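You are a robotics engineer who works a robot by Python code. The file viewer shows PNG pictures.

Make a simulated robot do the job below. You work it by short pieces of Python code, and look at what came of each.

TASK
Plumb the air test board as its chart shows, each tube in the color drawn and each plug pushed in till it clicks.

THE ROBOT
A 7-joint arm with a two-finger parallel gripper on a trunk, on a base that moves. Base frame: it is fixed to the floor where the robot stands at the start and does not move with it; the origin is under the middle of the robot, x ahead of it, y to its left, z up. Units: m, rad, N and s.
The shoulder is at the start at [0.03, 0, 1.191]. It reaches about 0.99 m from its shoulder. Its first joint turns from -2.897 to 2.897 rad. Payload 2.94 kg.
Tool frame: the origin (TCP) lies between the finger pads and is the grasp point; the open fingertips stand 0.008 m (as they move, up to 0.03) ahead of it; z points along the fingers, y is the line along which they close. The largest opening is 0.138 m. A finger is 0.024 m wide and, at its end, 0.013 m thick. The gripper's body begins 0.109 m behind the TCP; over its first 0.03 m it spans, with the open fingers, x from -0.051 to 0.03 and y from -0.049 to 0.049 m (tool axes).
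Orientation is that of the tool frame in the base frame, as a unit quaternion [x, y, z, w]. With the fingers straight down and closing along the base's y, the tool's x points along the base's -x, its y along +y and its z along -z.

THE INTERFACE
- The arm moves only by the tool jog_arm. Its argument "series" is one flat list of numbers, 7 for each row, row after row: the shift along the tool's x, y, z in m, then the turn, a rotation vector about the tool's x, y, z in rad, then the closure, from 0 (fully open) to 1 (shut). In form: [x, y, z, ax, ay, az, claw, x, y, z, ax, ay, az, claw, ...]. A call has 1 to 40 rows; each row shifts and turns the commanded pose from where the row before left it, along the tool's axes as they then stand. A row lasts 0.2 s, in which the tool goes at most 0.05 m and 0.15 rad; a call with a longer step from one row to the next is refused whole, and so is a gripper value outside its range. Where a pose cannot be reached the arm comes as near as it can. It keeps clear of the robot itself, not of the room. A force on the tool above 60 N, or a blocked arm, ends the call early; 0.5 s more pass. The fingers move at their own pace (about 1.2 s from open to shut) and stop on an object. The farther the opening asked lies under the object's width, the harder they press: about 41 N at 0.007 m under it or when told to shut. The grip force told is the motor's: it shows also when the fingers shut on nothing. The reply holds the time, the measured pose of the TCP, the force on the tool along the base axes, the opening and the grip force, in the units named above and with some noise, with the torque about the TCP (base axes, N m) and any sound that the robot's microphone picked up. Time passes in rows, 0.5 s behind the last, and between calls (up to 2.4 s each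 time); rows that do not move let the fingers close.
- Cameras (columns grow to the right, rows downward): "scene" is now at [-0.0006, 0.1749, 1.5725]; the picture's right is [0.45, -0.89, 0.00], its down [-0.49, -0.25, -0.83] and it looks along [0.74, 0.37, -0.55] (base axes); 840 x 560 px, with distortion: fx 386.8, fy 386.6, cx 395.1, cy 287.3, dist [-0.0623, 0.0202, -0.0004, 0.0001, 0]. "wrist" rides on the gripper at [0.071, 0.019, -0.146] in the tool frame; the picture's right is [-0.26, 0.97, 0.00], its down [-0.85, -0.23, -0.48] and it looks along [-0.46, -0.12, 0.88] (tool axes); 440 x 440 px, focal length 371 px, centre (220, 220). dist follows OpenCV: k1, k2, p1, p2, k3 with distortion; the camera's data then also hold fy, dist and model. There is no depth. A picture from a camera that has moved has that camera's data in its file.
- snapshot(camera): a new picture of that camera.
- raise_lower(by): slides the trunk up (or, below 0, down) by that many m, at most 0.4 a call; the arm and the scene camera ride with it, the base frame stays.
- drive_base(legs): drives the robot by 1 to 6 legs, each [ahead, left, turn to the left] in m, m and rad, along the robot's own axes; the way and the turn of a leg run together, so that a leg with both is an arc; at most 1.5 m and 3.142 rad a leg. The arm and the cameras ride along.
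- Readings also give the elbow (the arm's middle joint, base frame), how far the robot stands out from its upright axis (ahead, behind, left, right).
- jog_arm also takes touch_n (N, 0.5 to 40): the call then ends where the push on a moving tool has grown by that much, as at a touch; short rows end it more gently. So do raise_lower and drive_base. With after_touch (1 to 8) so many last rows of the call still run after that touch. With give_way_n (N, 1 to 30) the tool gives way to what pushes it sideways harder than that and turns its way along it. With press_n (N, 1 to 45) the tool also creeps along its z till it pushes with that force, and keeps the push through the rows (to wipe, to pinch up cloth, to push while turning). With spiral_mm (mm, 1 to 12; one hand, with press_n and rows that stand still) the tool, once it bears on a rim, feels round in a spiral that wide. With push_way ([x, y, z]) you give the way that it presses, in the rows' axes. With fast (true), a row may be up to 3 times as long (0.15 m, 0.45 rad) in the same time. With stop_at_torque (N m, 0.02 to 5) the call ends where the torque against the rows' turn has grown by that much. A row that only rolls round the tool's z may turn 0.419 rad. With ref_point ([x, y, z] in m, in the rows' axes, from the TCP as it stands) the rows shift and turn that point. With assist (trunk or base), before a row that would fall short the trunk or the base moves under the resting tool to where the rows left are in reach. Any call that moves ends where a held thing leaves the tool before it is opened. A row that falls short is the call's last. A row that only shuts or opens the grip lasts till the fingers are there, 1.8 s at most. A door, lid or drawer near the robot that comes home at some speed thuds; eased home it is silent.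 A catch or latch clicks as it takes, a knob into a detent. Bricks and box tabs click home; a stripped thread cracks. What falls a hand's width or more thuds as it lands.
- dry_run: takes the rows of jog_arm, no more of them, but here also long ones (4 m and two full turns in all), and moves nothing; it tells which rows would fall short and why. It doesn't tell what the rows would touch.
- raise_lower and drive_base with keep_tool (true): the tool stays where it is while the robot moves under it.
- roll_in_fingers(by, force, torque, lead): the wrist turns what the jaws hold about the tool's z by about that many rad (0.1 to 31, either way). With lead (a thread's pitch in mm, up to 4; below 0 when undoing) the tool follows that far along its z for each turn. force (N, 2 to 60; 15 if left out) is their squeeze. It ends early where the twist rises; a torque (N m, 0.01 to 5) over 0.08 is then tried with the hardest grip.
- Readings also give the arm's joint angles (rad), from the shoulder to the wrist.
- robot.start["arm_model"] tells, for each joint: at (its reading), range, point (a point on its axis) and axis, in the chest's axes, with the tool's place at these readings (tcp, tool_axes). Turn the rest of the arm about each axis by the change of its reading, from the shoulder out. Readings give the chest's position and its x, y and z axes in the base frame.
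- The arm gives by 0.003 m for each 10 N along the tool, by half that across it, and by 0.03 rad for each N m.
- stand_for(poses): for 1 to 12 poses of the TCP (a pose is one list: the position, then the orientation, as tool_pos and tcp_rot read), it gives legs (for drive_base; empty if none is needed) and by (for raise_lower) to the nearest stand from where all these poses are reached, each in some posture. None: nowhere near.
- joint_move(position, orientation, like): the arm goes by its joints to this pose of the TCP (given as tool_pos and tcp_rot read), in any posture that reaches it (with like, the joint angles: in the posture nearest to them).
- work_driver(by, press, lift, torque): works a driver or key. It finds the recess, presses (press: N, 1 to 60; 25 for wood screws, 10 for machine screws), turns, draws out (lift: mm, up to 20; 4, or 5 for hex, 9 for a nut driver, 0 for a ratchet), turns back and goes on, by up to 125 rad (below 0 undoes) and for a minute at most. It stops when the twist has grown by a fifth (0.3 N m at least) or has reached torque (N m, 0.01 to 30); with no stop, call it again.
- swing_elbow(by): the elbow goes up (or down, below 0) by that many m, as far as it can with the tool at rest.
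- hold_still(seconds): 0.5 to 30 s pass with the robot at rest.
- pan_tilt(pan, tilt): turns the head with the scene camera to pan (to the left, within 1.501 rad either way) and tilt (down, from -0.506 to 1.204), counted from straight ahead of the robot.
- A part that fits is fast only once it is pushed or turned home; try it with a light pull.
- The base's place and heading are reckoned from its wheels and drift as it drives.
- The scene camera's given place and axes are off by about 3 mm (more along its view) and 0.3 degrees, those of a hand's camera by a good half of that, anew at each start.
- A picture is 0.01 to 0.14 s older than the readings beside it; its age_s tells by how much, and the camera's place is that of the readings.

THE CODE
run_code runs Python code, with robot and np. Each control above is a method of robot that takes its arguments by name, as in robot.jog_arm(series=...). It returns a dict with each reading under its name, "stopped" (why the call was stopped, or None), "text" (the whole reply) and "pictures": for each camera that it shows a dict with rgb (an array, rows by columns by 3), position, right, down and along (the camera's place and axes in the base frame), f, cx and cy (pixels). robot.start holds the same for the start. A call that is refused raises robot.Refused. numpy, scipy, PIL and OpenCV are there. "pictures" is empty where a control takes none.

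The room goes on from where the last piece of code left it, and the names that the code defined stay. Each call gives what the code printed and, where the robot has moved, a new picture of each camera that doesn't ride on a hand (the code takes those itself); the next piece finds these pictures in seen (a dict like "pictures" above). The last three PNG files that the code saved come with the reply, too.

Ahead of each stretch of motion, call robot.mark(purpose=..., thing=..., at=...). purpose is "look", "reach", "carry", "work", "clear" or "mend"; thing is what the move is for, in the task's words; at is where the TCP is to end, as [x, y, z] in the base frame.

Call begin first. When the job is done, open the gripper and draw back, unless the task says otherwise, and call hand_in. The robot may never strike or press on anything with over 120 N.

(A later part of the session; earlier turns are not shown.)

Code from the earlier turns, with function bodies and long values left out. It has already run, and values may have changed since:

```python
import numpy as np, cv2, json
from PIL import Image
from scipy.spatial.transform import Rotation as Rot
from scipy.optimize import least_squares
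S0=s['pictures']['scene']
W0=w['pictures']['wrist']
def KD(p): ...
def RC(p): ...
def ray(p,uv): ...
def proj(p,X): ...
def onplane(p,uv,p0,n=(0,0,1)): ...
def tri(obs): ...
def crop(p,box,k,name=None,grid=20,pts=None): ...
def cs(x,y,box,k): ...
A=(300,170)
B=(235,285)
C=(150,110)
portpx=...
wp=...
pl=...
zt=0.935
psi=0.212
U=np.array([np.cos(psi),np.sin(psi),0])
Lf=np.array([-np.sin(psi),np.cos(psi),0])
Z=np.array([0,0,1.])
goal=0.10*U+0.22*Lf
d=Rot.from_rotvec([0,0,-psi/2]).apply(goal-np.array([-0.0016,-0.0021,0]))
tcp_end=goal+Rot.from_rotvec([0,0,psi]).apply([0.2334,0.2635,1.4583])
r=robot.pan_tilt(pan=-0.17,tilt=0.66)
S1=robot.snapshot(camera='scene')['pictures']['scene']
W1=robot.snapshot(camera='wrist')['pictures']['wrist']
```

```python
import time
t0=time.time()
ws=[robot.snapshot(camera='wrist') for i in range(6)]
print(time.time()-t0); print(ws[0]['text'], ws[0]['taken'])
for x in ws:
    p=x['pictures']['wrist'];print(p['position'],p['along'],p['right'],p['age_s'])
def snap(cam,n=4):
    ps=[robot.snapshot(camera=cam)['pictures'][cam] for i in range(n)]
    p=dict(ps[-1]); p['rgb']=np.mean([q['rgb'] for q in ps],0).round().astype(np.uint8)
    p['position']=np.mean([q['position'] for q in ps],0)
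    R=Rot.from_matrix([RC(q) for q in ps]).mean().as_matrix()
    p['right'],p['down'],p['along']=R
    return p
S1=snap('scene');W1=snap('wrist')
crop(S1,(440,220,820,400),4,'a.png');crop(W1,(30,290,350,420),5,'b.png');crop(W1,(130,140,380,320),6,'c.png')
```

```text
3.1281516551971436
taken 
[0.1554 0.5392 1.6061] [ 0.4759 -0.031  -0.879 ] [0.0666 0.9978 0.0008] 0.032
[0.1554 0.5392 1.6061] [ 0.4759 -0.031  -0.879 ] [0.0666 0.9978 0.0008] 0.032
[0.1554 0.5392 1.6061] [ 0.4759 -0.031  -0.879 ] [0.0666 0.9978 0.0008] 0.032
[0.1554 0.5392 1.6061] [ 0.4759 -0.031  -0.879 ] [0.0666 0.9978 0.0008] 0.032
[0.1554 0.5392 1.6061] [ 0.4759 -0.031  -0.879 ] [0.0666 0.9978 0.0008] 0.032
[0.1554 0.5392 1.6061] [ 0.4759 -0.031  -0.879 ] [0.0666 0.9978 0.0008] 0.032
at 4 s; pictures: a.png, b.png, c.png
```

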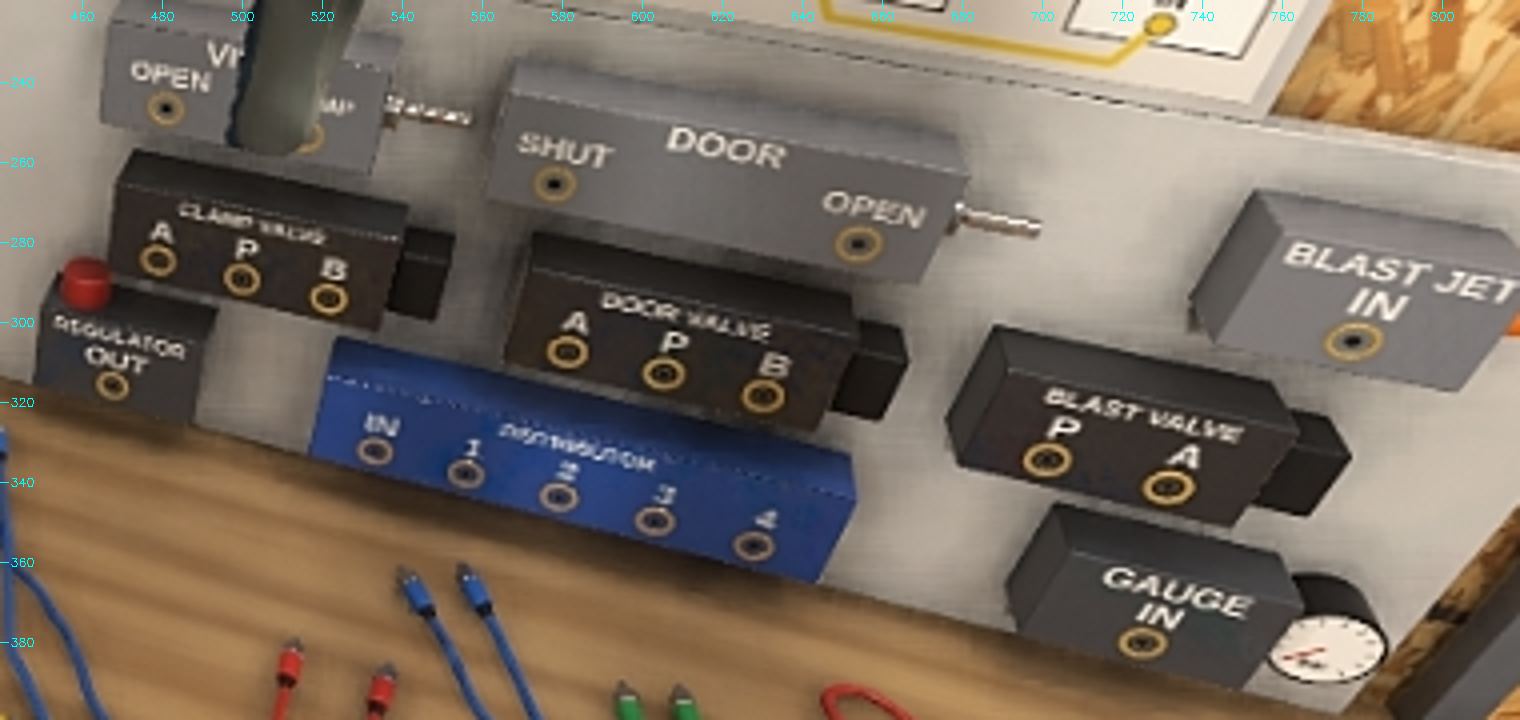

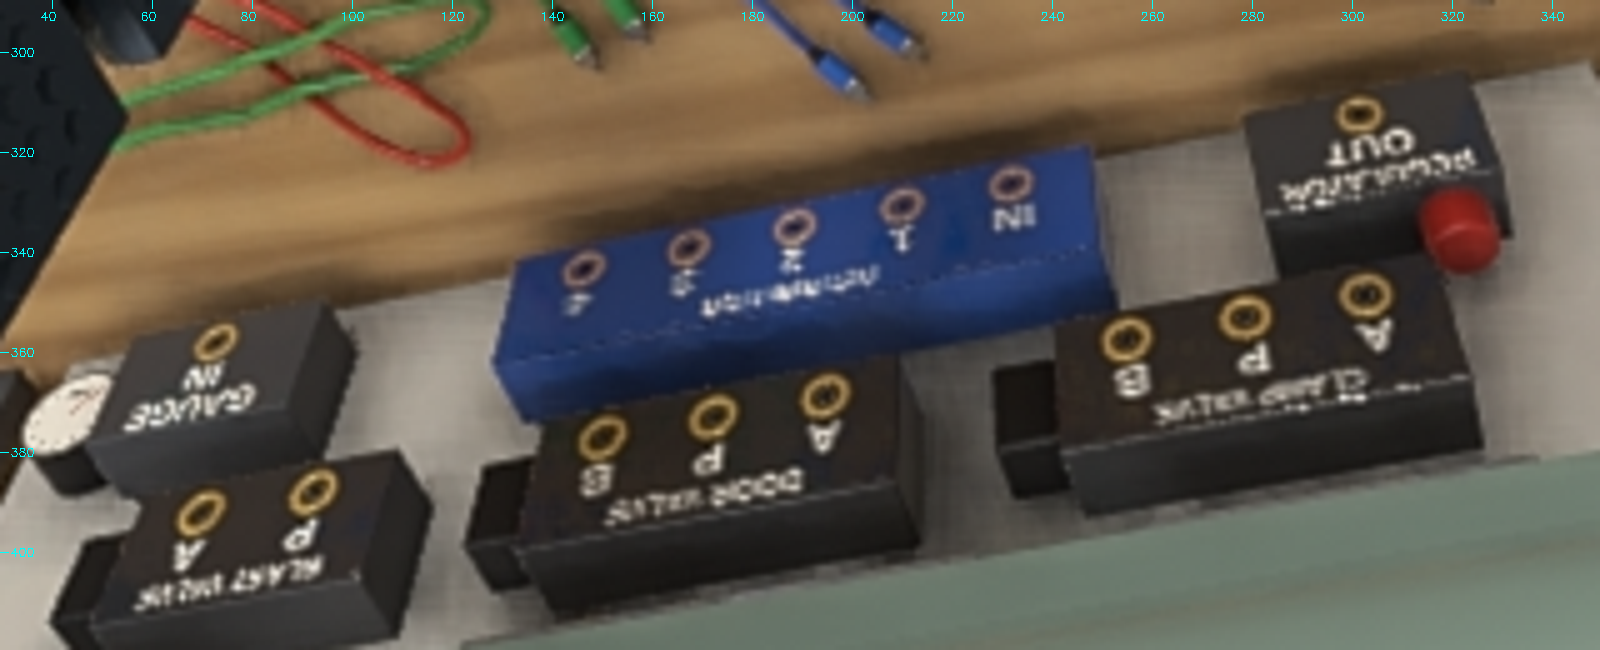

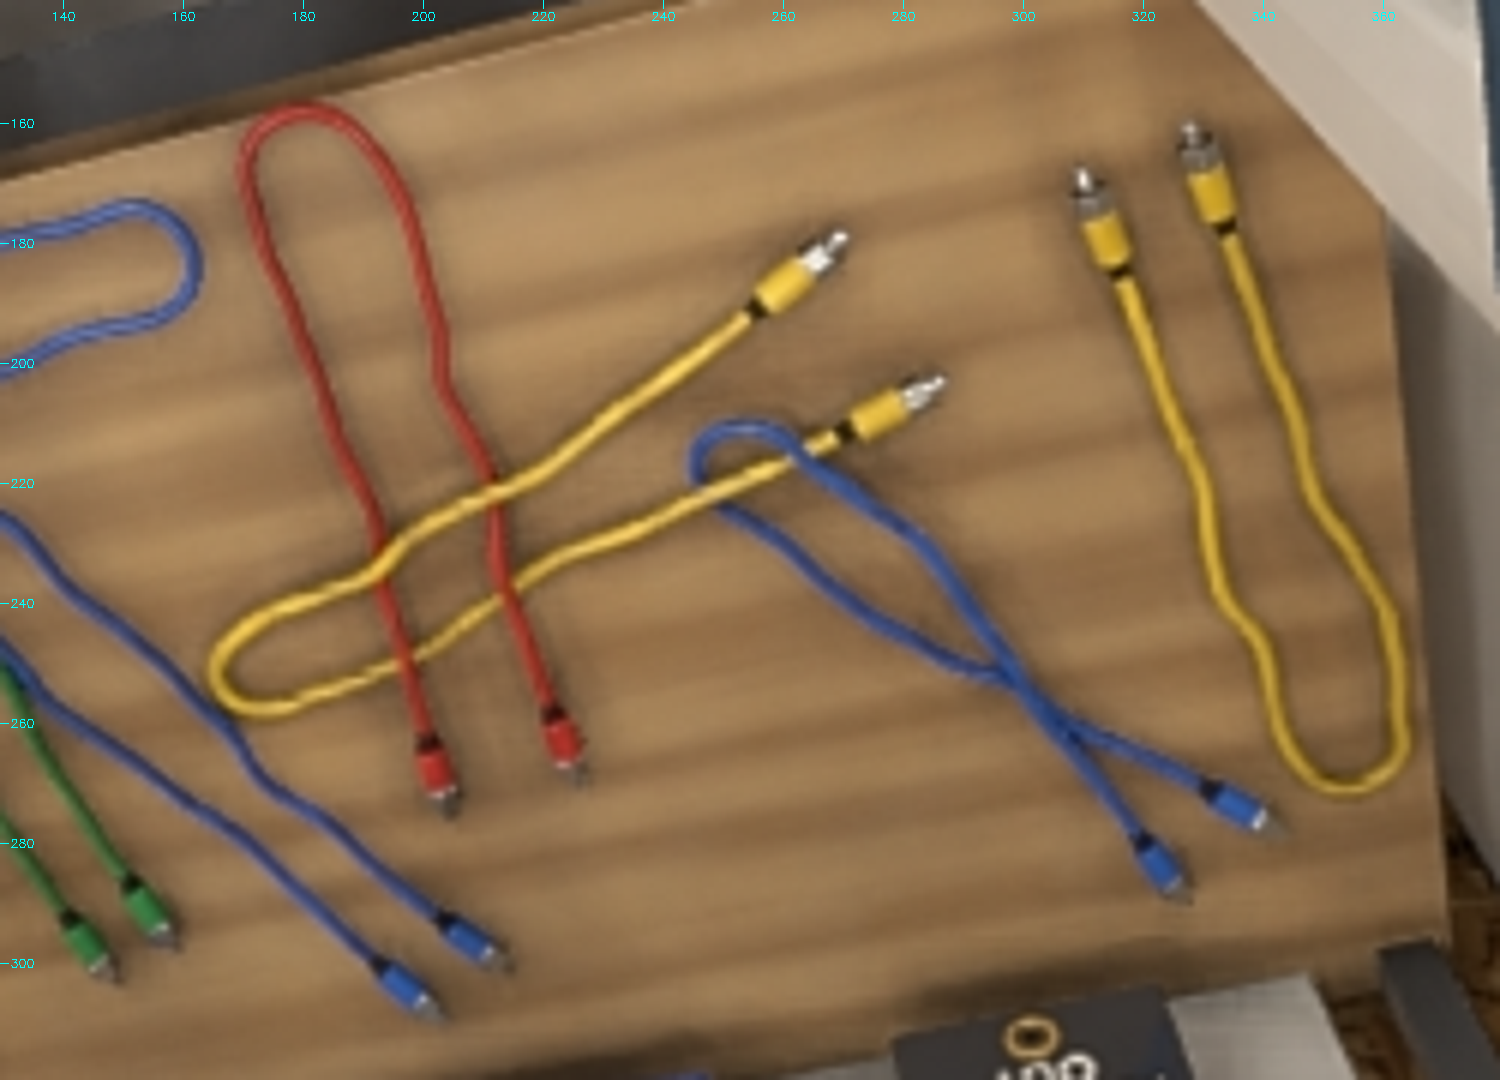

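```python
from scipy.ndimage import map_coordinates, gaussian_filter
from scipy.optimize import minimize
Bm=np.array([U,Lf,Z])   # base -> work (u,l,z)
def toW(X): return np.asarray(X)@Bm.T
def toB(x): return np.asarray(x)@Bm
UF=0.85
def ringfit(p,uv,uf=None,rad=0.0078,search=0.004):
    uf=UF if uf is None else uf
    X0=onplane(p,uv,U*uf,U)
    im=p['rgb'].astype(float); y=im[...,0]-im[...,2]
    a=np.linspace(0,2*np.pi,48,endpoint=False)
    cir=np.outer(np.cos(a),Lf)+np.outer(np.sin(a),Z)
    def sc(d):
        X=X0+d[0]*Lf+d[1]*Z
        q=proj(p,np.vstack([X+cir*(rad+e) for e in(-.0008,0,.0008)]))
        return -map_coordinates(y,[q[:,1],q[:,0]],order=3,prefilter=False).mean()
    g=np.arange(-search,search+1e-9,0.001)
    best=min(((sc((i,j)),i,j) for i in g for j in g))
    r=minimize(lambda d:sc(d*1e-3),np.array(best[1:])*1e3,method='Nelder-Mead',options={'xatol':.01,'fatol':1e-3,'initial_simplex':np.array(best[1:])*1e3+np.array([[0,0],[.5,0],[0,.5]])})
    X=X0+r.x[0]*1e-3*Lf+r.x[1]*1e-3*Z
    return proj(p,X)[0],-r.fun
s1px={'VO':(166,108),'DS':(555,184),'DO':(858,244),'JI':(1352,342),'CA':(158,260),'CP':(242,279),'CB':(328,298),'DA':(568,352),'DP':(664,374),'DB':(763,396),'BP':(1047,460),'BA':(1168,487),'RO':(113,385),'IN':(375,451),'D1':(466,473),'D2':(559,496),'D3':(655,521),'D4':(754,546),'GI':(1142,643)}
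w1px={'RO':(1359,113),'IN':(1010,184),'D1':(902,205),'D2':(794,227),'D3':(689,247),'D4':(583,269),'GI':(215,342),'CA':(1365,295),'CP':(1245,317),'CB':(1127,339),'DA':(826,395),'DP':(713,416),'DB':(602,438),'BP':(313,491),'BA':(201,512)}
for rad in (0.006,0.007,0.008,0.009): print(rad,ringfit(W1,cs(*w1px['CP'],(30,290),5),rad=rad))
views=[]
for nm,p,cam,bp,d,box,k in [('S0',S0,'s',0,portpx,A,4),('W0',W0,'w',0,wp,C,4),('S1',S1,'s',1,s1px,(440,220),4),('W1',W1,'w',1,w1px,(30,290),5)]:
    ob={}
    for n,xy in d.items():
        uv=cs(*xy,box,k); q,sc=ringfit(p,uv); ob[n]=q
    print(nm,np.abs([ob[n]-cs(*d[n],box,k) for n in d]).max(0))
    views.append(dict(nm=nm,p=p,cam=cam,bp=bp,ob=ob))
names=list(portpx)
def corr(p,e,b=None):
    q=dict(p);R=RC(p)
    q['position']=p['position']+R.T@e[:3]; R2=(R.T@Rot.from_rotvec(e[3:6]).as_matrix()).T
    if b is not None:
        Rb=Rot.from_rotvec([0,0,b[2]]).as_matrix(); q['position']=Rb@q['position']+np.array([b[0],b[1],0]); R2=R2@Rb.T
    q['right'],q['down'],q['along']=R2
    return q
rowz={n:(2 if n in('VO','VC','DS','DO','JI') else 0 if n in('RO','IN','D1','D2','D3','D4','GI') else 1) for n in names}
def unpack(x):
    ew,es,b0,pl=x[:6],x[6:12],x[12:15],x[15:18]
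    P={}
    for i,n in enumerate(names):
        l,z=x[18+2*i],x[19+2*i]
        P[n]=toB([pl[0]+pl[1]*(l-.22)+pl[2]*(z-1.07),l,z])
    return ew,es,b0,pl,P
def resid(x):
    ew,es,b0,pl,P=unpack(x);r=[]
    for v in views:
        q=corr(v['p'],ew if v['cam']=='w' else es,b0 if v['bp']==0 else None)
        ns=list(v['ob']); r.append(((proj(q,[P[n] for n in ns])-np.array([v['ob'][n] for n in ns]))/v.get('sig',.25)).ravel())
    r+= [ew[:3]/.002,ew[3:]/.003,es[:3]/.0035,es[3:]/.005,b0/np.array([.004,.004,.006])]
    return np.concatenate(r)
x0=np.zeros(18+40);x0[15]=.85
for i,n in enumerate(names):
    x0[18+2*i:20+2*i]=toW(onplane(S0,views[0]['ob'][n],U*.85,U))[1:]
def runBA():
    global x0,EW,ES,PORT,PL
    sol=least_squares(resid,x0,x_scale=1e-3,loss='soft_l1',f_scale=2); x0=sol.x
    EW,ES,b0,PL,PORT=unpack(x0)
    sd=np.sqrt(np.diag(np.linalg.inv(sol.jac.T@sol.jac)))
    print('rms',np.sqrt(np.mean(sol.fun**2)),'\new',EW,sd[:6],'\nes',ES,'\nb0',b0,'\nplane',PL,sd[15:18])
    print({n:toW(PORT[n]).round(4).tolist() for n in names}, sd[18:20])
runBA()
```

```text
0.006 (array([278.6897, 352.9693]), np.float64(62.40808162074657))
0.007 (array([278.66  , 352.9854]), np.float64(66.77742123706564))
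0.008 (array([278.6412, 352.9839]), np.float64(66.70364674665797))
0.009 (array([278.6224, 352.9799]), np.float64(62.067489039049875))
S0 [0.2914 0.3485]
W0 [0.1727 0.3483]
S1 [0.3403 0.3312]
W1 [0.2896 0.3499]
rms 0.47302776649222095 
ew [ 0.0008  0.0004  0.0018 -0.002   0.0002  0.0015] [0.0019 0.0019 0.002  0.0029 0.0022 0.0024] 
es [-0.0013 -0.004  -0.0019 -0.0048 -0.0022 -0.0013] 
b0 [-0.0007  0.0063 -0.0042] 
plane [ 0.8749  0.0291 -0.0013] [0.011  0.0043 0.0076]
{'VO': [0.883, 0.503, 1.1649], 'VC': [0.8807, 0.4262, 1.1657], 'DS': [0.877, 0.297, 1.1669], 'DO': [0.8728, 0.1543, 1.1686], 'JI': [0.8669, -0.049, 1.1708], 'CA': [0.8829, 0.4946, 1.0653], 'CP': [0.8814, 0.4447, 1.0656], 'CB': [0.88, 0.3949, 1.0662], 'DA': [0.8762, 0.2652, 1.0676], 'DP': [0.8747, 0.2158, 1.0683], 'DB': [0.8733, 0.1664, 1.0688], 'BP': [0.8694, 0.034, 1.0704], 'BA': [0.8679, -0.0189, 1.071], 'RO': [0.8835, 0.5116, 0.9642], 'IN': [0.8787, 0.3487, 0.9665], 'D1': [0.8772, 0.2964, 0.9672], 'D2': [0.8757, 0.2441, 0.9679], 'D3': [0.8742, 0.1918, 0.9687], 'D4': [0.8726, 0.1396, 0.9692], 'GI': [0.8671, -0.0492, 0.9717]} [0.0028 0.0071]
at 4 s; pictures: none, as the robot has not moved
```

```python
b0=x0[12:15]
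cS0,cW0,cS1,cW1=corr(S0,ES,b0),corr(W0,EW,b0),corr(S1,ES),corr(W1,EW)
for k,(a,b) in pl.items():
    X,e=tri([(cS0,cs(*a,B,4)),(cW0,cs(*b,C,4))]);print(k,toW(X),np.round(e,4))
zc=0.925
for n,(a,b) in {'B1a':((1142,843),(1186,900)),'B1b':((1210,792),(1280,832)),'Y1a':((1121,272),(1080,170)),'Y1b':((1226,227),(1188,122)),'Y2a':((757,311),(846,232)),'Y2b':((845,432),(945,380)),'B2a':((446,922),(512,968)),'B2b':((382,968),(446,1019))}.items():
    P0=toW(onplane(cW1,cs(*a,(130,140),6),zc));P1=toW(onplane(cW1,cs(*b,(130,140),6),zc))
    print(n,P0,P1,np.linalg.norm(P1-P0),np.degrees(np.arctan2(*(P1-P0)[1::-1])))
print('wall', [toW(tri([(cS0,a),(cS1,b)])[0]) for a,b in [((170,473),(299.5,542)),((211,415),(342,468))]])
def Rtool(phi,th):
    d=np.cos(phi)*U+np.sin(phi)*Lf
    z=d*np.sin(th)-Z*np.cos(th);x=-d*np.cos(th)-Z*np.sin(th)
    return np.array([x,np.cross(z,x),z]).T
from scipy.interpolate import BSpline
def plan(start,wps,vmax=0.045,wmax=0.135,round_r=0.04,ease=2):
    # states: [u,l,z,phi,theta,claw]; corners rounded, eased at both ends
    Q=np.array([start]+list(wps),float)
    def dist(a,b): return max(np.linalg.norm(a[:3]-b[:3])/vmax,np.linalg.norm(a[3:5]-b[3:5])/wmax)
    pts=[Q[0]]
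    for i in range(1,len(Q)-1):
        fa=min(.5,round_r/vmax/max(dist(Q[i],Q[i-1]),1e-9));fb=min(.5,round_r/vmax/max(dist(Q[i],Q[i+1]),1e-9))
        a=Q[i]+(Q[i-1]-Q[i])*fa;b=Q[i]+(Q[i+1]-Q[i])*fb
        for t in np.linspace(0,1,12): pts.append((1-t)**2*a+2*t*(1-t)*Q[i]+t*t*b)
    pts.append(Q[-1]);pts=np.array(pts)
    s=np.r_[0,np.cumsum([dist(a,b)+1e-9 for a,b in zip(pts[:-1],pts[1:])])]
    n=1
    while True:
        w=np.array([min(1,(i+1)/(ease+1),(n-i)/(ease+1)) for i in range(n)])
        if w.sum()>=s[-1]: break
        n+=1
    ss=np.cumsum(w)/w.sum()*s[-1]
    return np.array([np.interp(ss,s,pts[:,j]) for j in range(6)]).T
def rows_of(P,R,states):
    out=[]
    for q in states:
        P2=toB(q[:3]);R2=Rtool(q[3],q[4])
        out+=list(R.T@(P2-P))+list(Rot.from_matrix(R.T@R2).as_rotvec())+[float(np.clip(q[5],0,1))]
        P,R=P2,R2
    return [float(v) for v in out]
CP=np.array([0.2293,0.5357,1.4597]);CR=Rtool(0.198-psi,0)
cur=np.r_[toW(CP),0.198-psi,0,0]
print(cur)
TH=np.radians(35)
st=plan(cur,[[0.70,0.47,1.05,0.3,TH,0.72]])
print(len(st)); print(robot.dry_run(series=rows_of(CP,CR,st))['text'])
```

```text
b1 [0.5008 0.0543 0.9187] [0.0004 0.0004]
b2 [0.5282 0.0567 0.9204] [0.0007 0.0007]
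r1 [ 0.6119 -0.0199  0.9252] [0.0012 0.0012]
r2 [ 0.6278 -0.0528  0.9283] [0.0009 0.0009]
b3 [ 0.6704 -0.0895  0.9207] [0.0005 0.0005]
b4 [ 0.703  -0.0664  0.9251] [0.0008 0.0008]
g1 [0.7512 0.1911 0.9236] [0.0011 0.0011]
g2 [0.7621 0.1631 0.9226] [0.0007 0.0007]
b5 [0.8045 0.303  0.9204] [0.0002 0.0002]
b6 [0.8149 0.272  0.9249] [0.0008 0.0008]
r3 [0.7142 0.368  0.9306] [0.0005 0.0005]
r4 [0.7221 0.3221 0.9208] [0.0005 0.0005]
B1a [0.8367 0.5699 0.925 ] [0.8689 0.582  0.925 ] 0.03442473897578471 20.70489176085566
B1b [0.8199 0.5981 0.925 ] [0.8461 0.6211 0.925 ] 0.034806422523179885 41.33028332560342
Y1a [0.5998 0.5991 0.925 ] [0.5606 0.592  0.925 ] 0.03981494905494491 -169.68150128876363
Y1b [0.5935 0.6347 0.925 ] [0.5541 0.6279 0.925 ] 0.039953850094880554 -170.1842213058684
Y2a [0.5802 0.4803 0.925 ] [0.5607 0.5148 0.925 ] 0.039662536622906405 119.37798323018865
Y2b [0.6328 0.4987 0.925 ] [0.6227 0.5356 0.925 ] 0.03815972916167775 105.22265009792412
B2a [0.7998 0.3036 0.925 ] [0.8291 0.3218 0.925 ] 0.03447865733296816 31.737946903287355
B2b [0.8149 0.2726 0.925 ] [0.847 0.289 0.925] 0.036124019188697835 27.04315691115333
wall [array([0.253 , 0.5801, 1.0372]), array([0.3545, 0.5746, 1.052 ])]
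[ 0.3369  0.4755  1.4597 -0.014   0.      0.    ]
15
every row is in reach
at 4 s; pictures: scene
```

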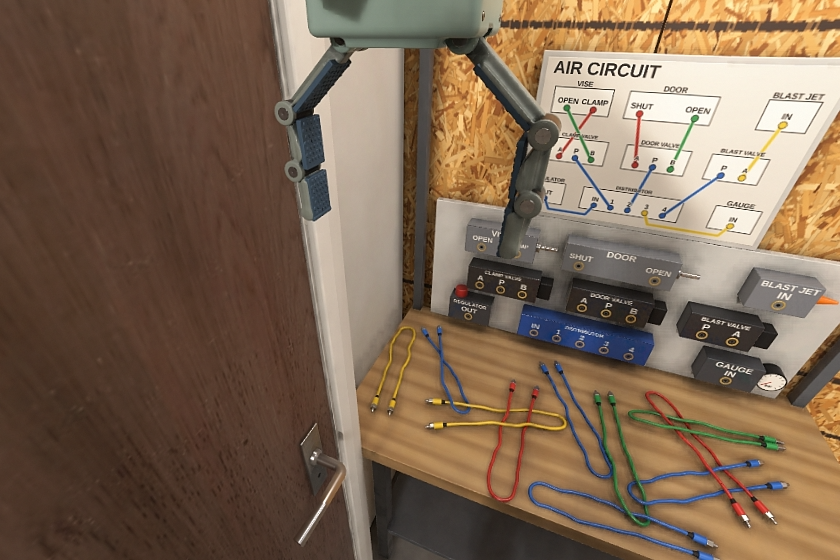

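```python
LOG=[]
def short(r):
    Rm=Rot.from_quat(r['tcp_rot']).as_matrix()
    e=Rot.from_matrix(Rm@CR.T).as_rotvec()
    keys={'time','tool_pos','tcp_rot','ft_force','moment','finger_gap','finger_force','joint angles','elbow','trunk travel left (down, up)','robot x, y, heading','stands out','chest position','chest axes','head pan, tilt'}
    extra=[l for l in r['text'].split('\n') if l.split(':')[0] not in keys]
    print('t',r['time'],'tcp',toW(r['tool_pos']),'err mm',(toW(r['tool_pos']-CP)*1e3).round(1),'rot',toW(e).round(3),'F',toW(r['ft_force']).round(1),'M',toW(r['moment']).round(2),'gap',r['finger_gap'],r['finger_force'],'\n   q',r['joint angles'],'elb',toW(r['elbow']).round(2),'chest',r['chest position'],r['stopped'],extra)
def state_of(P,R,claw,phi_ref):
    y=toW(R[:,1]);phi=np.arctan2(-y[0],y[1]);phi+=2*np.pi*np.round((phi_ref-phi)/2/np.pi)
    d=np.cos(phi)*U+np.sin(phi)*Lf
    return np.r_[toW(P),phi,np.arctan2(R[:,2]@d,-R[2,2]),claw]
def resync(r,claw=None):
    global CP,CR,cur
    CP=np.array(r['tool_pos']);CR=Rot.from_quat(r['tcp_rot']).as_matrix()
    cur=state_of(CP,CR,cur[5] if claw is None else claw,cur[3])
def run_states(st,**kw):
    global CP,CR,cur,last
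    for i in range(0,len(st),40):
        part=st[i:i+40]
        r=robot.jog_arm(series=rows_of(CP,CR,part),**kw); last=r
        cur=part[-1].copy();CP=toB(cur[:3]);CR=Rtool(cur[3],cur[4])
        LOG.append((cur.copy(),r)); short(r)
        if r['stopped'] or np.linalg.norm(np.array(r['tool_pos'])-CP)>0.008:
            resync(r); print('   resynced',cur); break
    return r
def go(wps,vmax=0.045,wmax=0.135,round_r=0.04,ease=2,check=True,**kw):
    st=plan(cur,wps,vmax,wmax,round_r,ease)
    if check:
        t=robot.dry_run(series=rows_of(CP,CR,st[:40]))['text']
        if 'every row is in reach' not in t: raise Exception(t)
    return run_states(st,**kw)
def mark(purpose,thing,x): robot.mark(purpose=purpose,thing=thing,at=[float(v) for v in toB(np.array(x[:3]))])
def ortho(p,c,half,res,plane='z',name=None,step=0.01,pts=()):
    # plane z: picture up = +u, right = -l ; plane u: up = +z, right = -l
    hw,hh=(half,half) if np.isscalar(half) else half
    a=np.arange(-hw,hw,res)+res/2;b=np.arange(-hh,hh,res)+res/2
    aa,bb=np.meshgrid(a,b);iv=0 if plane=='z' else 2
    X=np.tile(np.array(c,float),(aa.size,1));X[:,1]-=aa.ravel();X[:,iv]-=bb.ravel()
    K,D=KD(p);cc=(toB(X)-p['position'])@RC(p).T;ok=cc[:,2]>0.01
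    xn=cc[:,:2]/np.maximum(cc[:,2:],.01);r2=(xn**2).sum(1)
    f=1+D[0]*r2+D[1]*r2**2
    xd=xn[:,0]*f+2*D[2]*xn[:,0]*xn[:,1]+D[3]*(r2+2*xn[:,0]**2);yd=xn[:,1]*f+D[2]*(r2+2*xn[:,1]**2)+2*D[3]*xn[:,0]*xn[:,1]
    mx=np.where(ok,K[0,0]*xd+K[0,2],-9).reshape(aa.shape).astype(np.float32);my=(K[1,1]*yd+K[1,2]).reshape(aa.shape).astype(np.float32)
    im=cv2.remap(p['rgb'],mx,my,cv2.INTER_CUBIC)
    if step:
        for l in np.arange(np.ceil((c[1]-hw)/step),(c[1]+hw)/step)*step:
            x=int((c[1]+hw-l)/res);cv2.line(im,(x,0),(x,8),(0,255,255),1);cv2.putText(im,'%d'%round(l*1000),(x-12,20),0,.4,(0,255,255),1)
            for u in np.arange(np.ceil((c[iv]-hh)/step),(c[iv]+hh)/step)*step:
                y=int((c[iv]+hh-u)/res);cv2.circle(im,(x,y),1,(0,255,255),-1)
        for u in np.arange(np.ceil((c[iv]-hh)/step),(c[iv]+hh)/step)*step:
            y=int((c[iv]+hh-u)/res);cv2.putText(im,'%d'%round(u*1000),(2,y+4),0,.4,(0,255,255),1)
    for q in pts: cv2.drawMarker(im,(int((c[1]+hw-q[1])/res),int((c[iv]+hh-q[iv])/res)),(255,0,255),cv2.MARKER_CROSS,11,1)
    if name: Image.fromarray(im).save(name)
    return im
def claw_of(gap): return 1-gap/0.138
mark('reach','blue tube plug',[0.835,0.57,0.945])
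r=go([[0.55,0.50,1.27,0.17,TH/2,claw_of(0.028)],[0.76,0.54,1.055,0.36,TH,claw_of(0.028)]])
W2=snap('wrist',2)
print(W2['position'],CR.T@(W2['position']-CP),RC(W2)@CR)
crop(W2,(0,0,440,440),3,'a.png',grid=20)
```

```text
t 7.4 tcp [0.7593 0.5396 1.0531] err mm [-0.7 -0.4 -1.9] rot [0.005 0.001 0.004] F [0.6 0.4 0. ] M [-0.01 -0.01  0.  ] gap 0.0278 0.1 
   q [-0.572, 0.672, -0.073, 1.518, -0.115, 0.349, 0.25] elb [0.34 0.34 1.45] chest [0.0508, 0.2302, 1.1912] None ["joints allow a turn about the tool's z of: [3.665, -4.014]"]
[0.4992 0.6257 1.1328] [ 0.0726  0.0182 -0.1458] [[-0.2614  0.9652 -0.0049]
 [-0.8486 -0.2322 -0.4754]
 [-0.46   -0.1201  0.8798]]
at 7 s; pictures: scene, a.png
```

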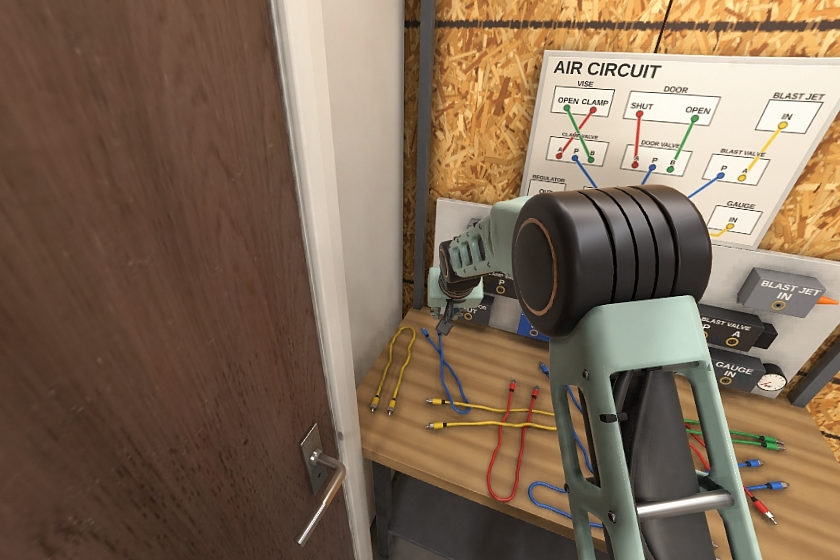

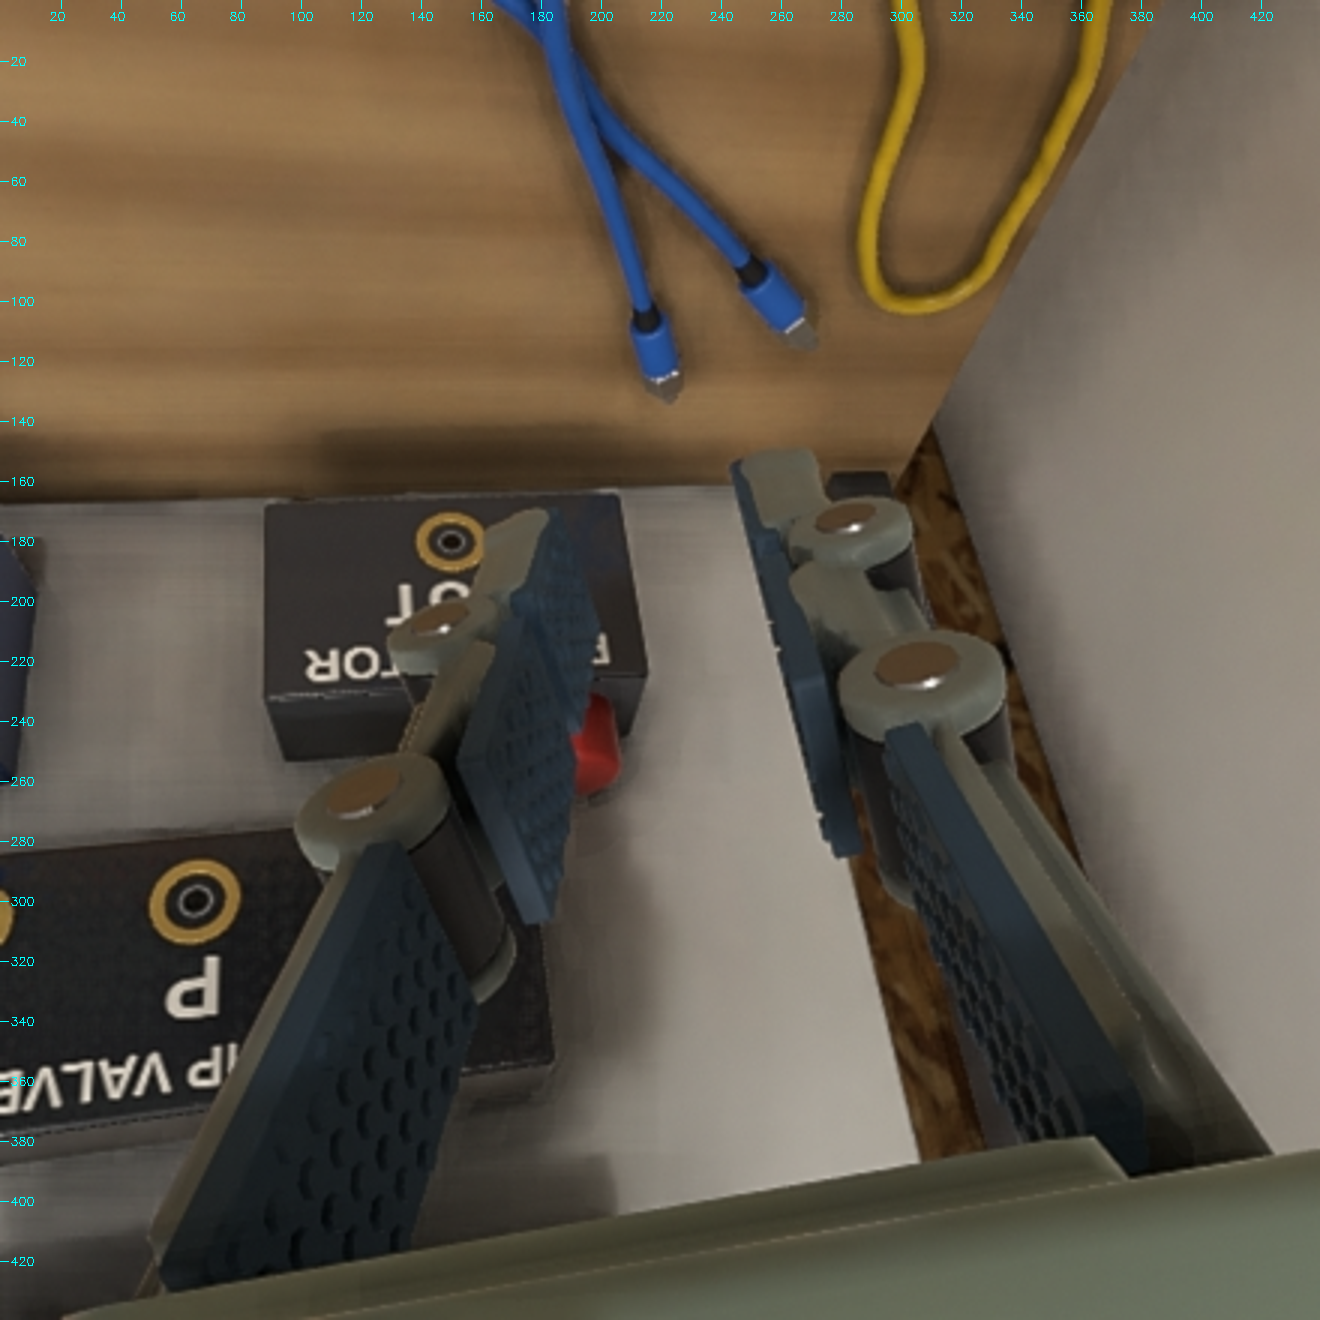

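```python
mark('look','tubes on the bench',cur)
r=robot.pan_tilt(pan=-0.17,tilt=0.66);short(r)
S2=snap('scene',2);W2b=snap('wrist',2)
print(W2b['position'],CR.T@(W2b['position']-CP),RC(W2b)@CR, np.abs(W2b['rgb'].astype(int)-W2['rgb']).mean())
crop(W2,(190,75,290,145),12,'a.png',grid=10)
crop(W2,(125,140,305,260),8,'b.png',grid=10)
crop(S2,(100,150,740,520),2,'c.png',grid=20)
```

```text
t 8.8 tcp [0.7593 0.5392 1.0532] err mm [-0.7 -0.8 -1.8] rot [0.005 0.001 0.004] F [-1.  -0.8  0.8] M [ 0.01 -0.02 -0.01] gap 0.0278 0.1 
   q [-0.572, 0.672, -0.073, 1.52, -0.115, 0.347, 0.251] elb [0.34 0.34 1.45] chest [0.051, 0.23, 1.1912] None []
[0.4992 0.6254 1.1328] [ 0.0727  0.018  -0.1459] [[-0.262   0.9651 -0.005 ]
 [-0.8481 -0.2327 -0.476 ]
 [-0.4606 -0.1205  0.8794]] 2.8047348484848484
at 9 s; pictures: scene, a.png, b.png, c.png
```

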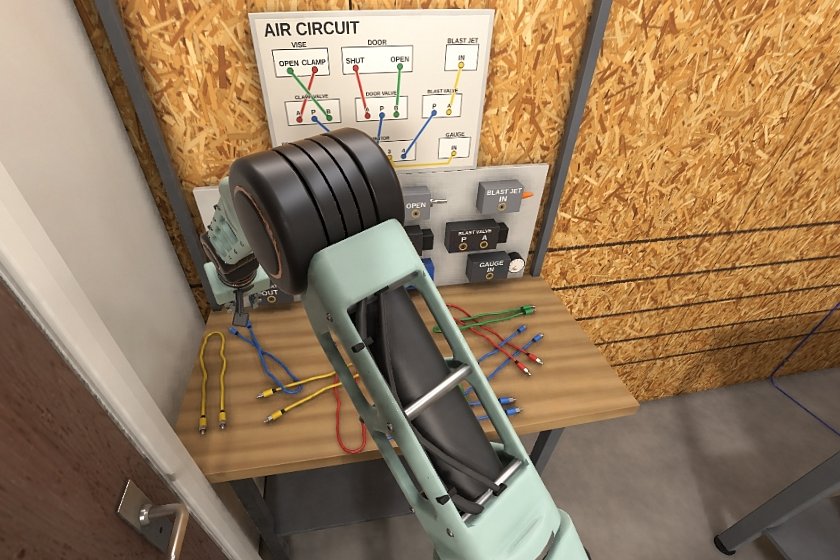

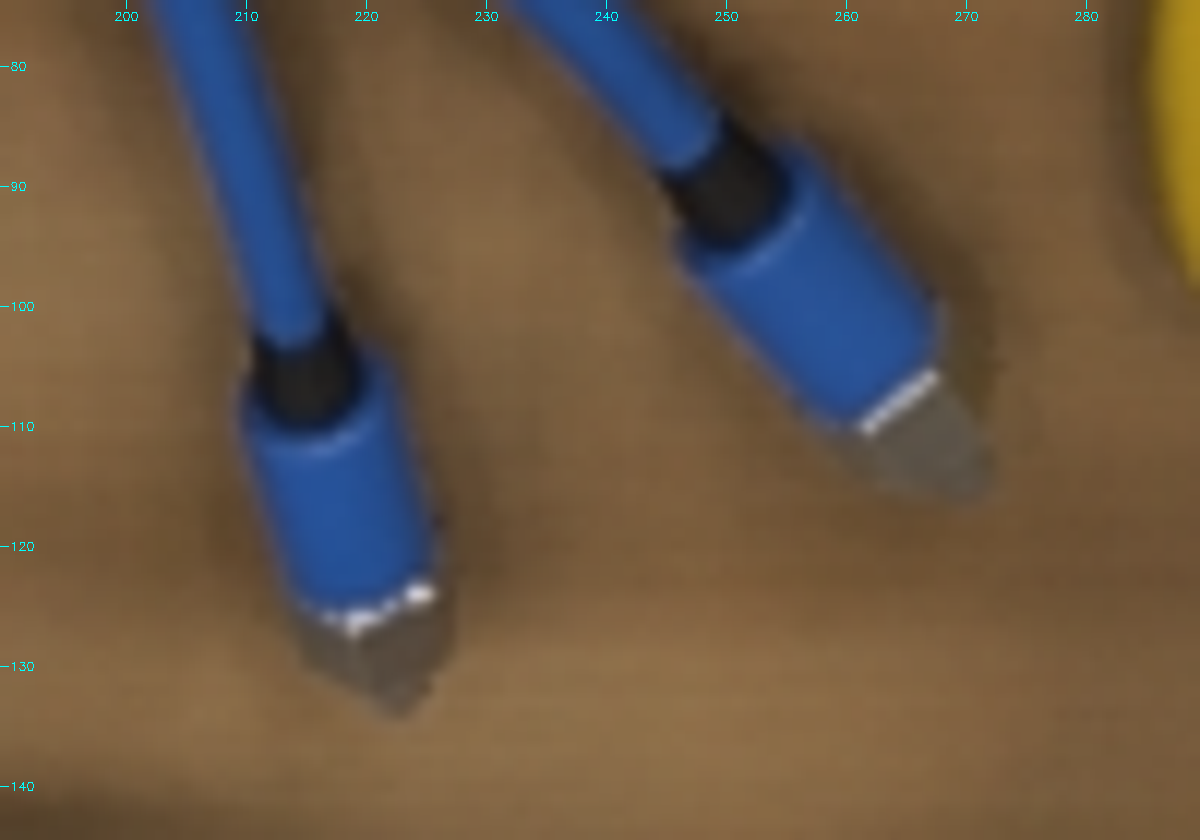

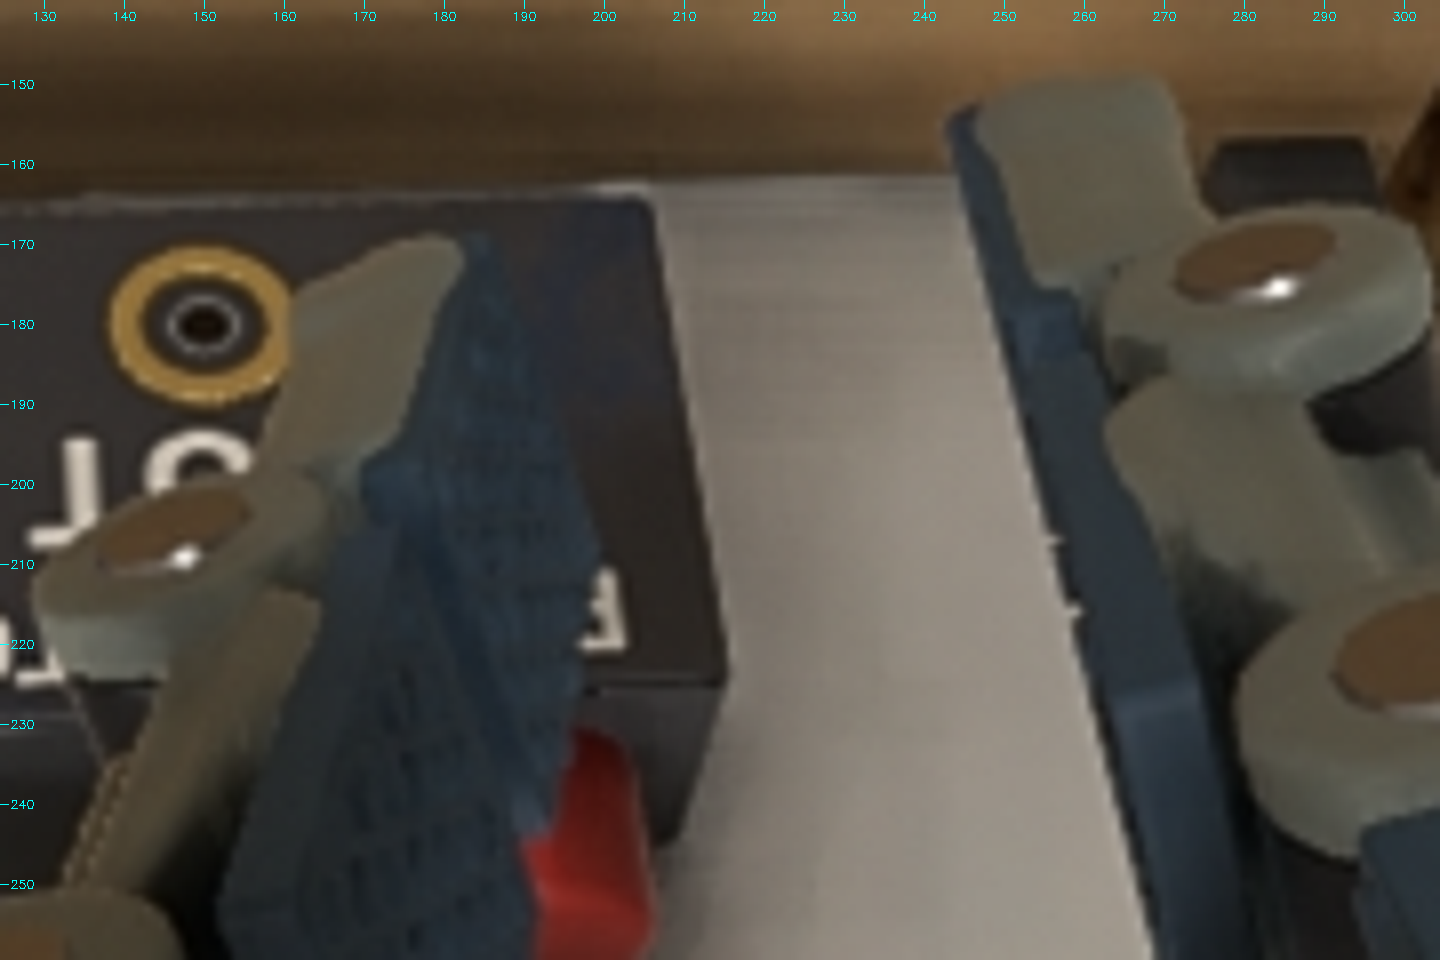

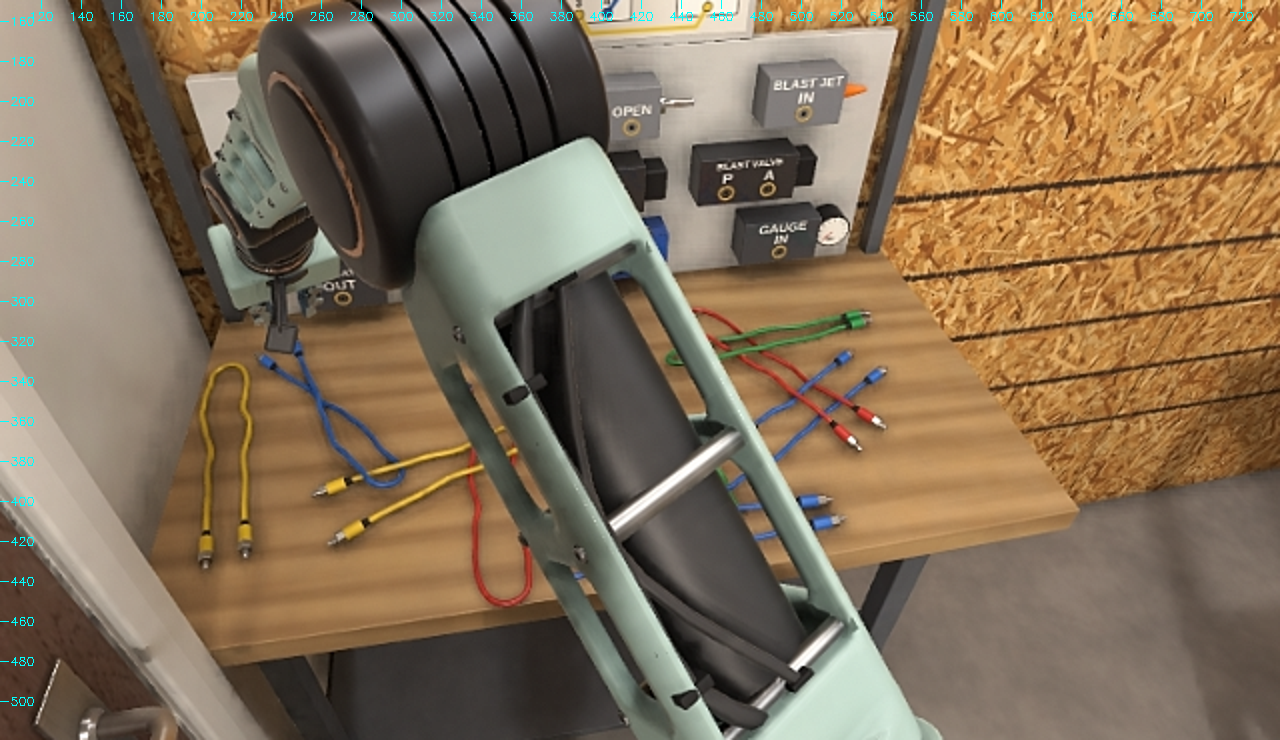

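```python
def addview(nm,p,cam,d,sig=.25):
    ob={n:ringfit(p,uv,uf=toW(PORT[n])[0],rad=0.0083,search=0.003)[0] for n,uv in d.items()}
    print(nm,{n:(ob[n]-d[n]).round(1).tolist() for n in d})
    views.append(dict(nm=nm,p=p,cam=cam,bp=1,ob=ob,sig=sig))
addview('W2',W2,'w',{'RO':(149.8,179.7),'CP':(64.7,300.3)})
views[-1]['ob']['RO']=np.array([149.95,179.75])
addview('S2',S2,'s',{n:cs(*xy,(100,150),2) for n,xy in {'DO':(631,127),'JI':(803,114),'BP':(726,192),'BA':(768,189),'GI':(779,252),'RO':(343,298)}.items()})
def unpack(x):
    ew,es,b0,pl,zr=x[:6],x[6:12],x[12:15],x[15:18],x[18:21]
    P={}
    for i,n in enumerate(names):
        l,z=x[21+i],zr[rowz[n]]+x[41+i]
        P[n]=toB([pl[0]+pl[1]*(l-.22)+pl[2]*(z-1.07),l,z])
    return ew,es,b0,pl,P
def resid(x):
    ew,es,b0,pl,P=unpack(x);r=[]
    for i,v in enumerate(views):
        ev=x[61+6*i:67+6*i]
        q=corr(v['p'],(ew if v['cam']=='w' else es)+ev,b0 if v['bp']==0 else None)
        ns=list(v['ob']); r.append(((proj(q,[P[n] for n in ns])-np.array([v['ob'][n] for n in ns]))/v.get('sig',.25)).ravel())
        r+=[ev[:3]/.0008,ev[3:]/.0012]
    r+= [ew[:3]/.002,ew[3:]/.003,es[:3]/.0035,es[3:]/.005,b0/np.array([.004,.004,.006]),x[41:61]/.0003,[pl[2]/.003]]
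    return np.concatenate(r)
xo=x0.copy();x0=np.r_[xo[:18],.967,1.067,1.167,xo[18::2],np.zeros(20)]
def runBA(verbose=True):
    global x0,EW,ES,PORT,PL,PW,b0
    x0=np.r_[x0,np.zeros(61+6*len(views)-len(x0))]
    sol=least_squares(resid,x0,x_scale=1e-3,loss='soft_l1',f_scale=2); x0=sol.x
    EW,ES,b0,PL,PORT=unpack(x0);PW={n:toW(PORT[n]) for n in names}
    sd=np.sqrt(np.diag(np.linalg.inv(sol.jac.T@sol.jac)))
    print('rms',np.sqrt(np.mean(sol.fun**2)).round(2),'ew',EW,'\nplane',PL,sd[15:18],'rows',x0[18:21],sd[18:21])
    if verbose: print('es',ES,'b0',b0,{n:PW[n].round(4).tolist() for n in names}, sd[21:41].max())
runBA()
def cv_(i):
    v=views[i];return corr(v['p'],(EW if v['cam']=='w' else ES)+x0[61+6*i:67+6*i],b0 if v['bp']==0 else None)
cS0,cW0,cS1,cW1,cW2,cS2=[cv_(i) for i in range(6)]
for a,b in [((1144,845),(214.9,105.5)),((1211,793),(249.8,89.7))]:
    X,e=tri([(cW1,cs(*a,(130,140),6)),(cW2,b)]);print('collar',toW(X),e)
for k,(a,b) in pl.items():
    X,e=tri([(cS0,cs(*a,B,4)),(cW0,cs(*b,C,4))]);print(k,toW(X),np.round(e,4))
# camera in the tool frame, from the reading
Rm=Rot.from_quat(r['tcp_rot']).as_matrix()
print(Rm.T@(W2b['position']-r['tool_pos']),RC(W2b)@Rm)
camT=dict(W2b);camT['position']=Rm.T@(W2b['position']-r['tool_pos']);camT['right'],camT['down'],camT['along']=RC(W2b)@Rm
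for uv,y in [((184.5,168.7),-.0139),((199.3,208),-.0139),((242.8,154),.0139)]: print(onplane(camT,uv,np.array([0,y,0]),(0,1,0)),onplane(camT,uv,np.array([0.011 if uv[1]<200 else -.011,y,0]),(1,0,0)))
```

```text
W2 {'RO': [0.1, 0.3], 'CP': [-0.1, -0.4]}
S2 {'DO': [0.3, 0.3], 'JI': [0.4, -0.0], 'BP': [0.1, 0.7], 'BA': [-0.1, 0.2], 'GI': [0.1, 0.0], 'RO': [0.1, 0.2]}
rms 0.29 ew [ 0.0001  0.0014  0.0025  0.0003  0.0033 -0.0003] 
plane [ 0.903   0.0174 -0.    ] [0.0024 0.003  0.0028] rows [0.9366 1.0413 1.1456] [0.0025 0.0023 0.0021]
es [-0.0007  0.0005 -0.0058 -0.0056 -0.0034  0.0034] b0 [-0.0034 -0.0037 -0.005 ] {'VO': [0.908, 0.5053, 1.1456], 'VC': [0.9066, 0.4255, 1.1456], 'DS': [0.9042, 0.291, 1.1456], 'DO': [0.9016, 0.1417, 1.1455], 'JI': [0.8979, -0.0725, 1.1456], 'CA': [0.9078, 0.4975, 1.0414], 'CP': [0.9069, 0.4456, 1.0413], 'CB': [0.906, 0.3936, 1.0413], 'DA': [0.9037, 0.2581, 1.0413], 'DP': [0.9028, 0.2064, 1.0413], 'DB': [0.9019, 0.1546, 1.0413], 'BP': [0.8994, 0.0153, 1.0413], 'BA': [0.8985, -0.0405, 1.0413], 'RO': [0.9081, 0.5153, 0.9365], 'IN': [0.9052, 0.3459, 0.9366], 'D1': [0.9042, 0.2912, 0.9366], 'D2': [0.9033, 0.2364, 0.9366], 'D3': [0.9023, 0.1816, 0.9366], 'D4': [0.9014, 0.1268, 0.9366], 'GI': [0.8979, -0.0722, 0.9366]} 0.002974957328405492
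collar [0.8698 0.5785 0.8838] [0.0001158415622335061, 0.00011584156223361846]
collar [0.8519 0.6081 0.8831] [0.0002087915341237258, 0.0002087915341237762]
b1 [0.5088 0.0387 0.888 ] [0.0008 0.0008]
b2 [0.5375 0.0411 0.8895] [0.0004 0.0004]
r1 [ 0.6261 -0.0395  0.8923] [0.0002 0.0002]
r2 [ 0.6431 -0.0741  0.8949] [0.0002 0.0002]
b3 [ 0.6884 -0.1129  0.8858] [0.0006 0.0006]
b4 [ 0.7227 -0.0888  0.8903] [0.0002 0.0002]
g1 [0.7713 0.1812 0.8916] [0.0006 0.0006]
g2 [0.7832 0.1519 0.8901] [0.0002 0.0002]
b5 [0.8266 0.2981 0.8891] [0.0001 0.0001]
b6 [0.838  0.2658 0.8932] [0.0005 0.0005]
r3 [0.7304 0.3655 0.9022] [0.0002 0.0002]
r4 [0.7393 0.3178 0.8912] [0.0002 0.0002]
[ 0.0708  0.0194 -0.1467] [[-0.2618  0.9651  0.0016]
 [-0.8484 -0.2293 -0.477 ]
 [-0.46   -0.1262  0.8789]]
[ 0.0141 -0.0139  0.0217] [ 0.011  -0.0157  0.031 ]
[-0.0099 -0.0139  0.0258] [-0.011  -0.0144  0.0282]
[0.0025 0.0139 0.0555] [0.011  0.0146 0.0304]
at 9 s; pictures: none, as the robot has not moved
```

```python
ortho(cW2,[0.875,0.595,0.8838],0.045,0.0001,name='a.png')
ortho(cW1,[0.69,0.33,0.886],(0.40,0.26),0.0005,name='b.png',step=0.05)
ortho(cW0,[0.69,0.10,0.888],(0.36,0.26),0.0005,name='c.png',step=0.05)
```

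```text
at 9 s; pictures: a.png, b.png, c.png
```

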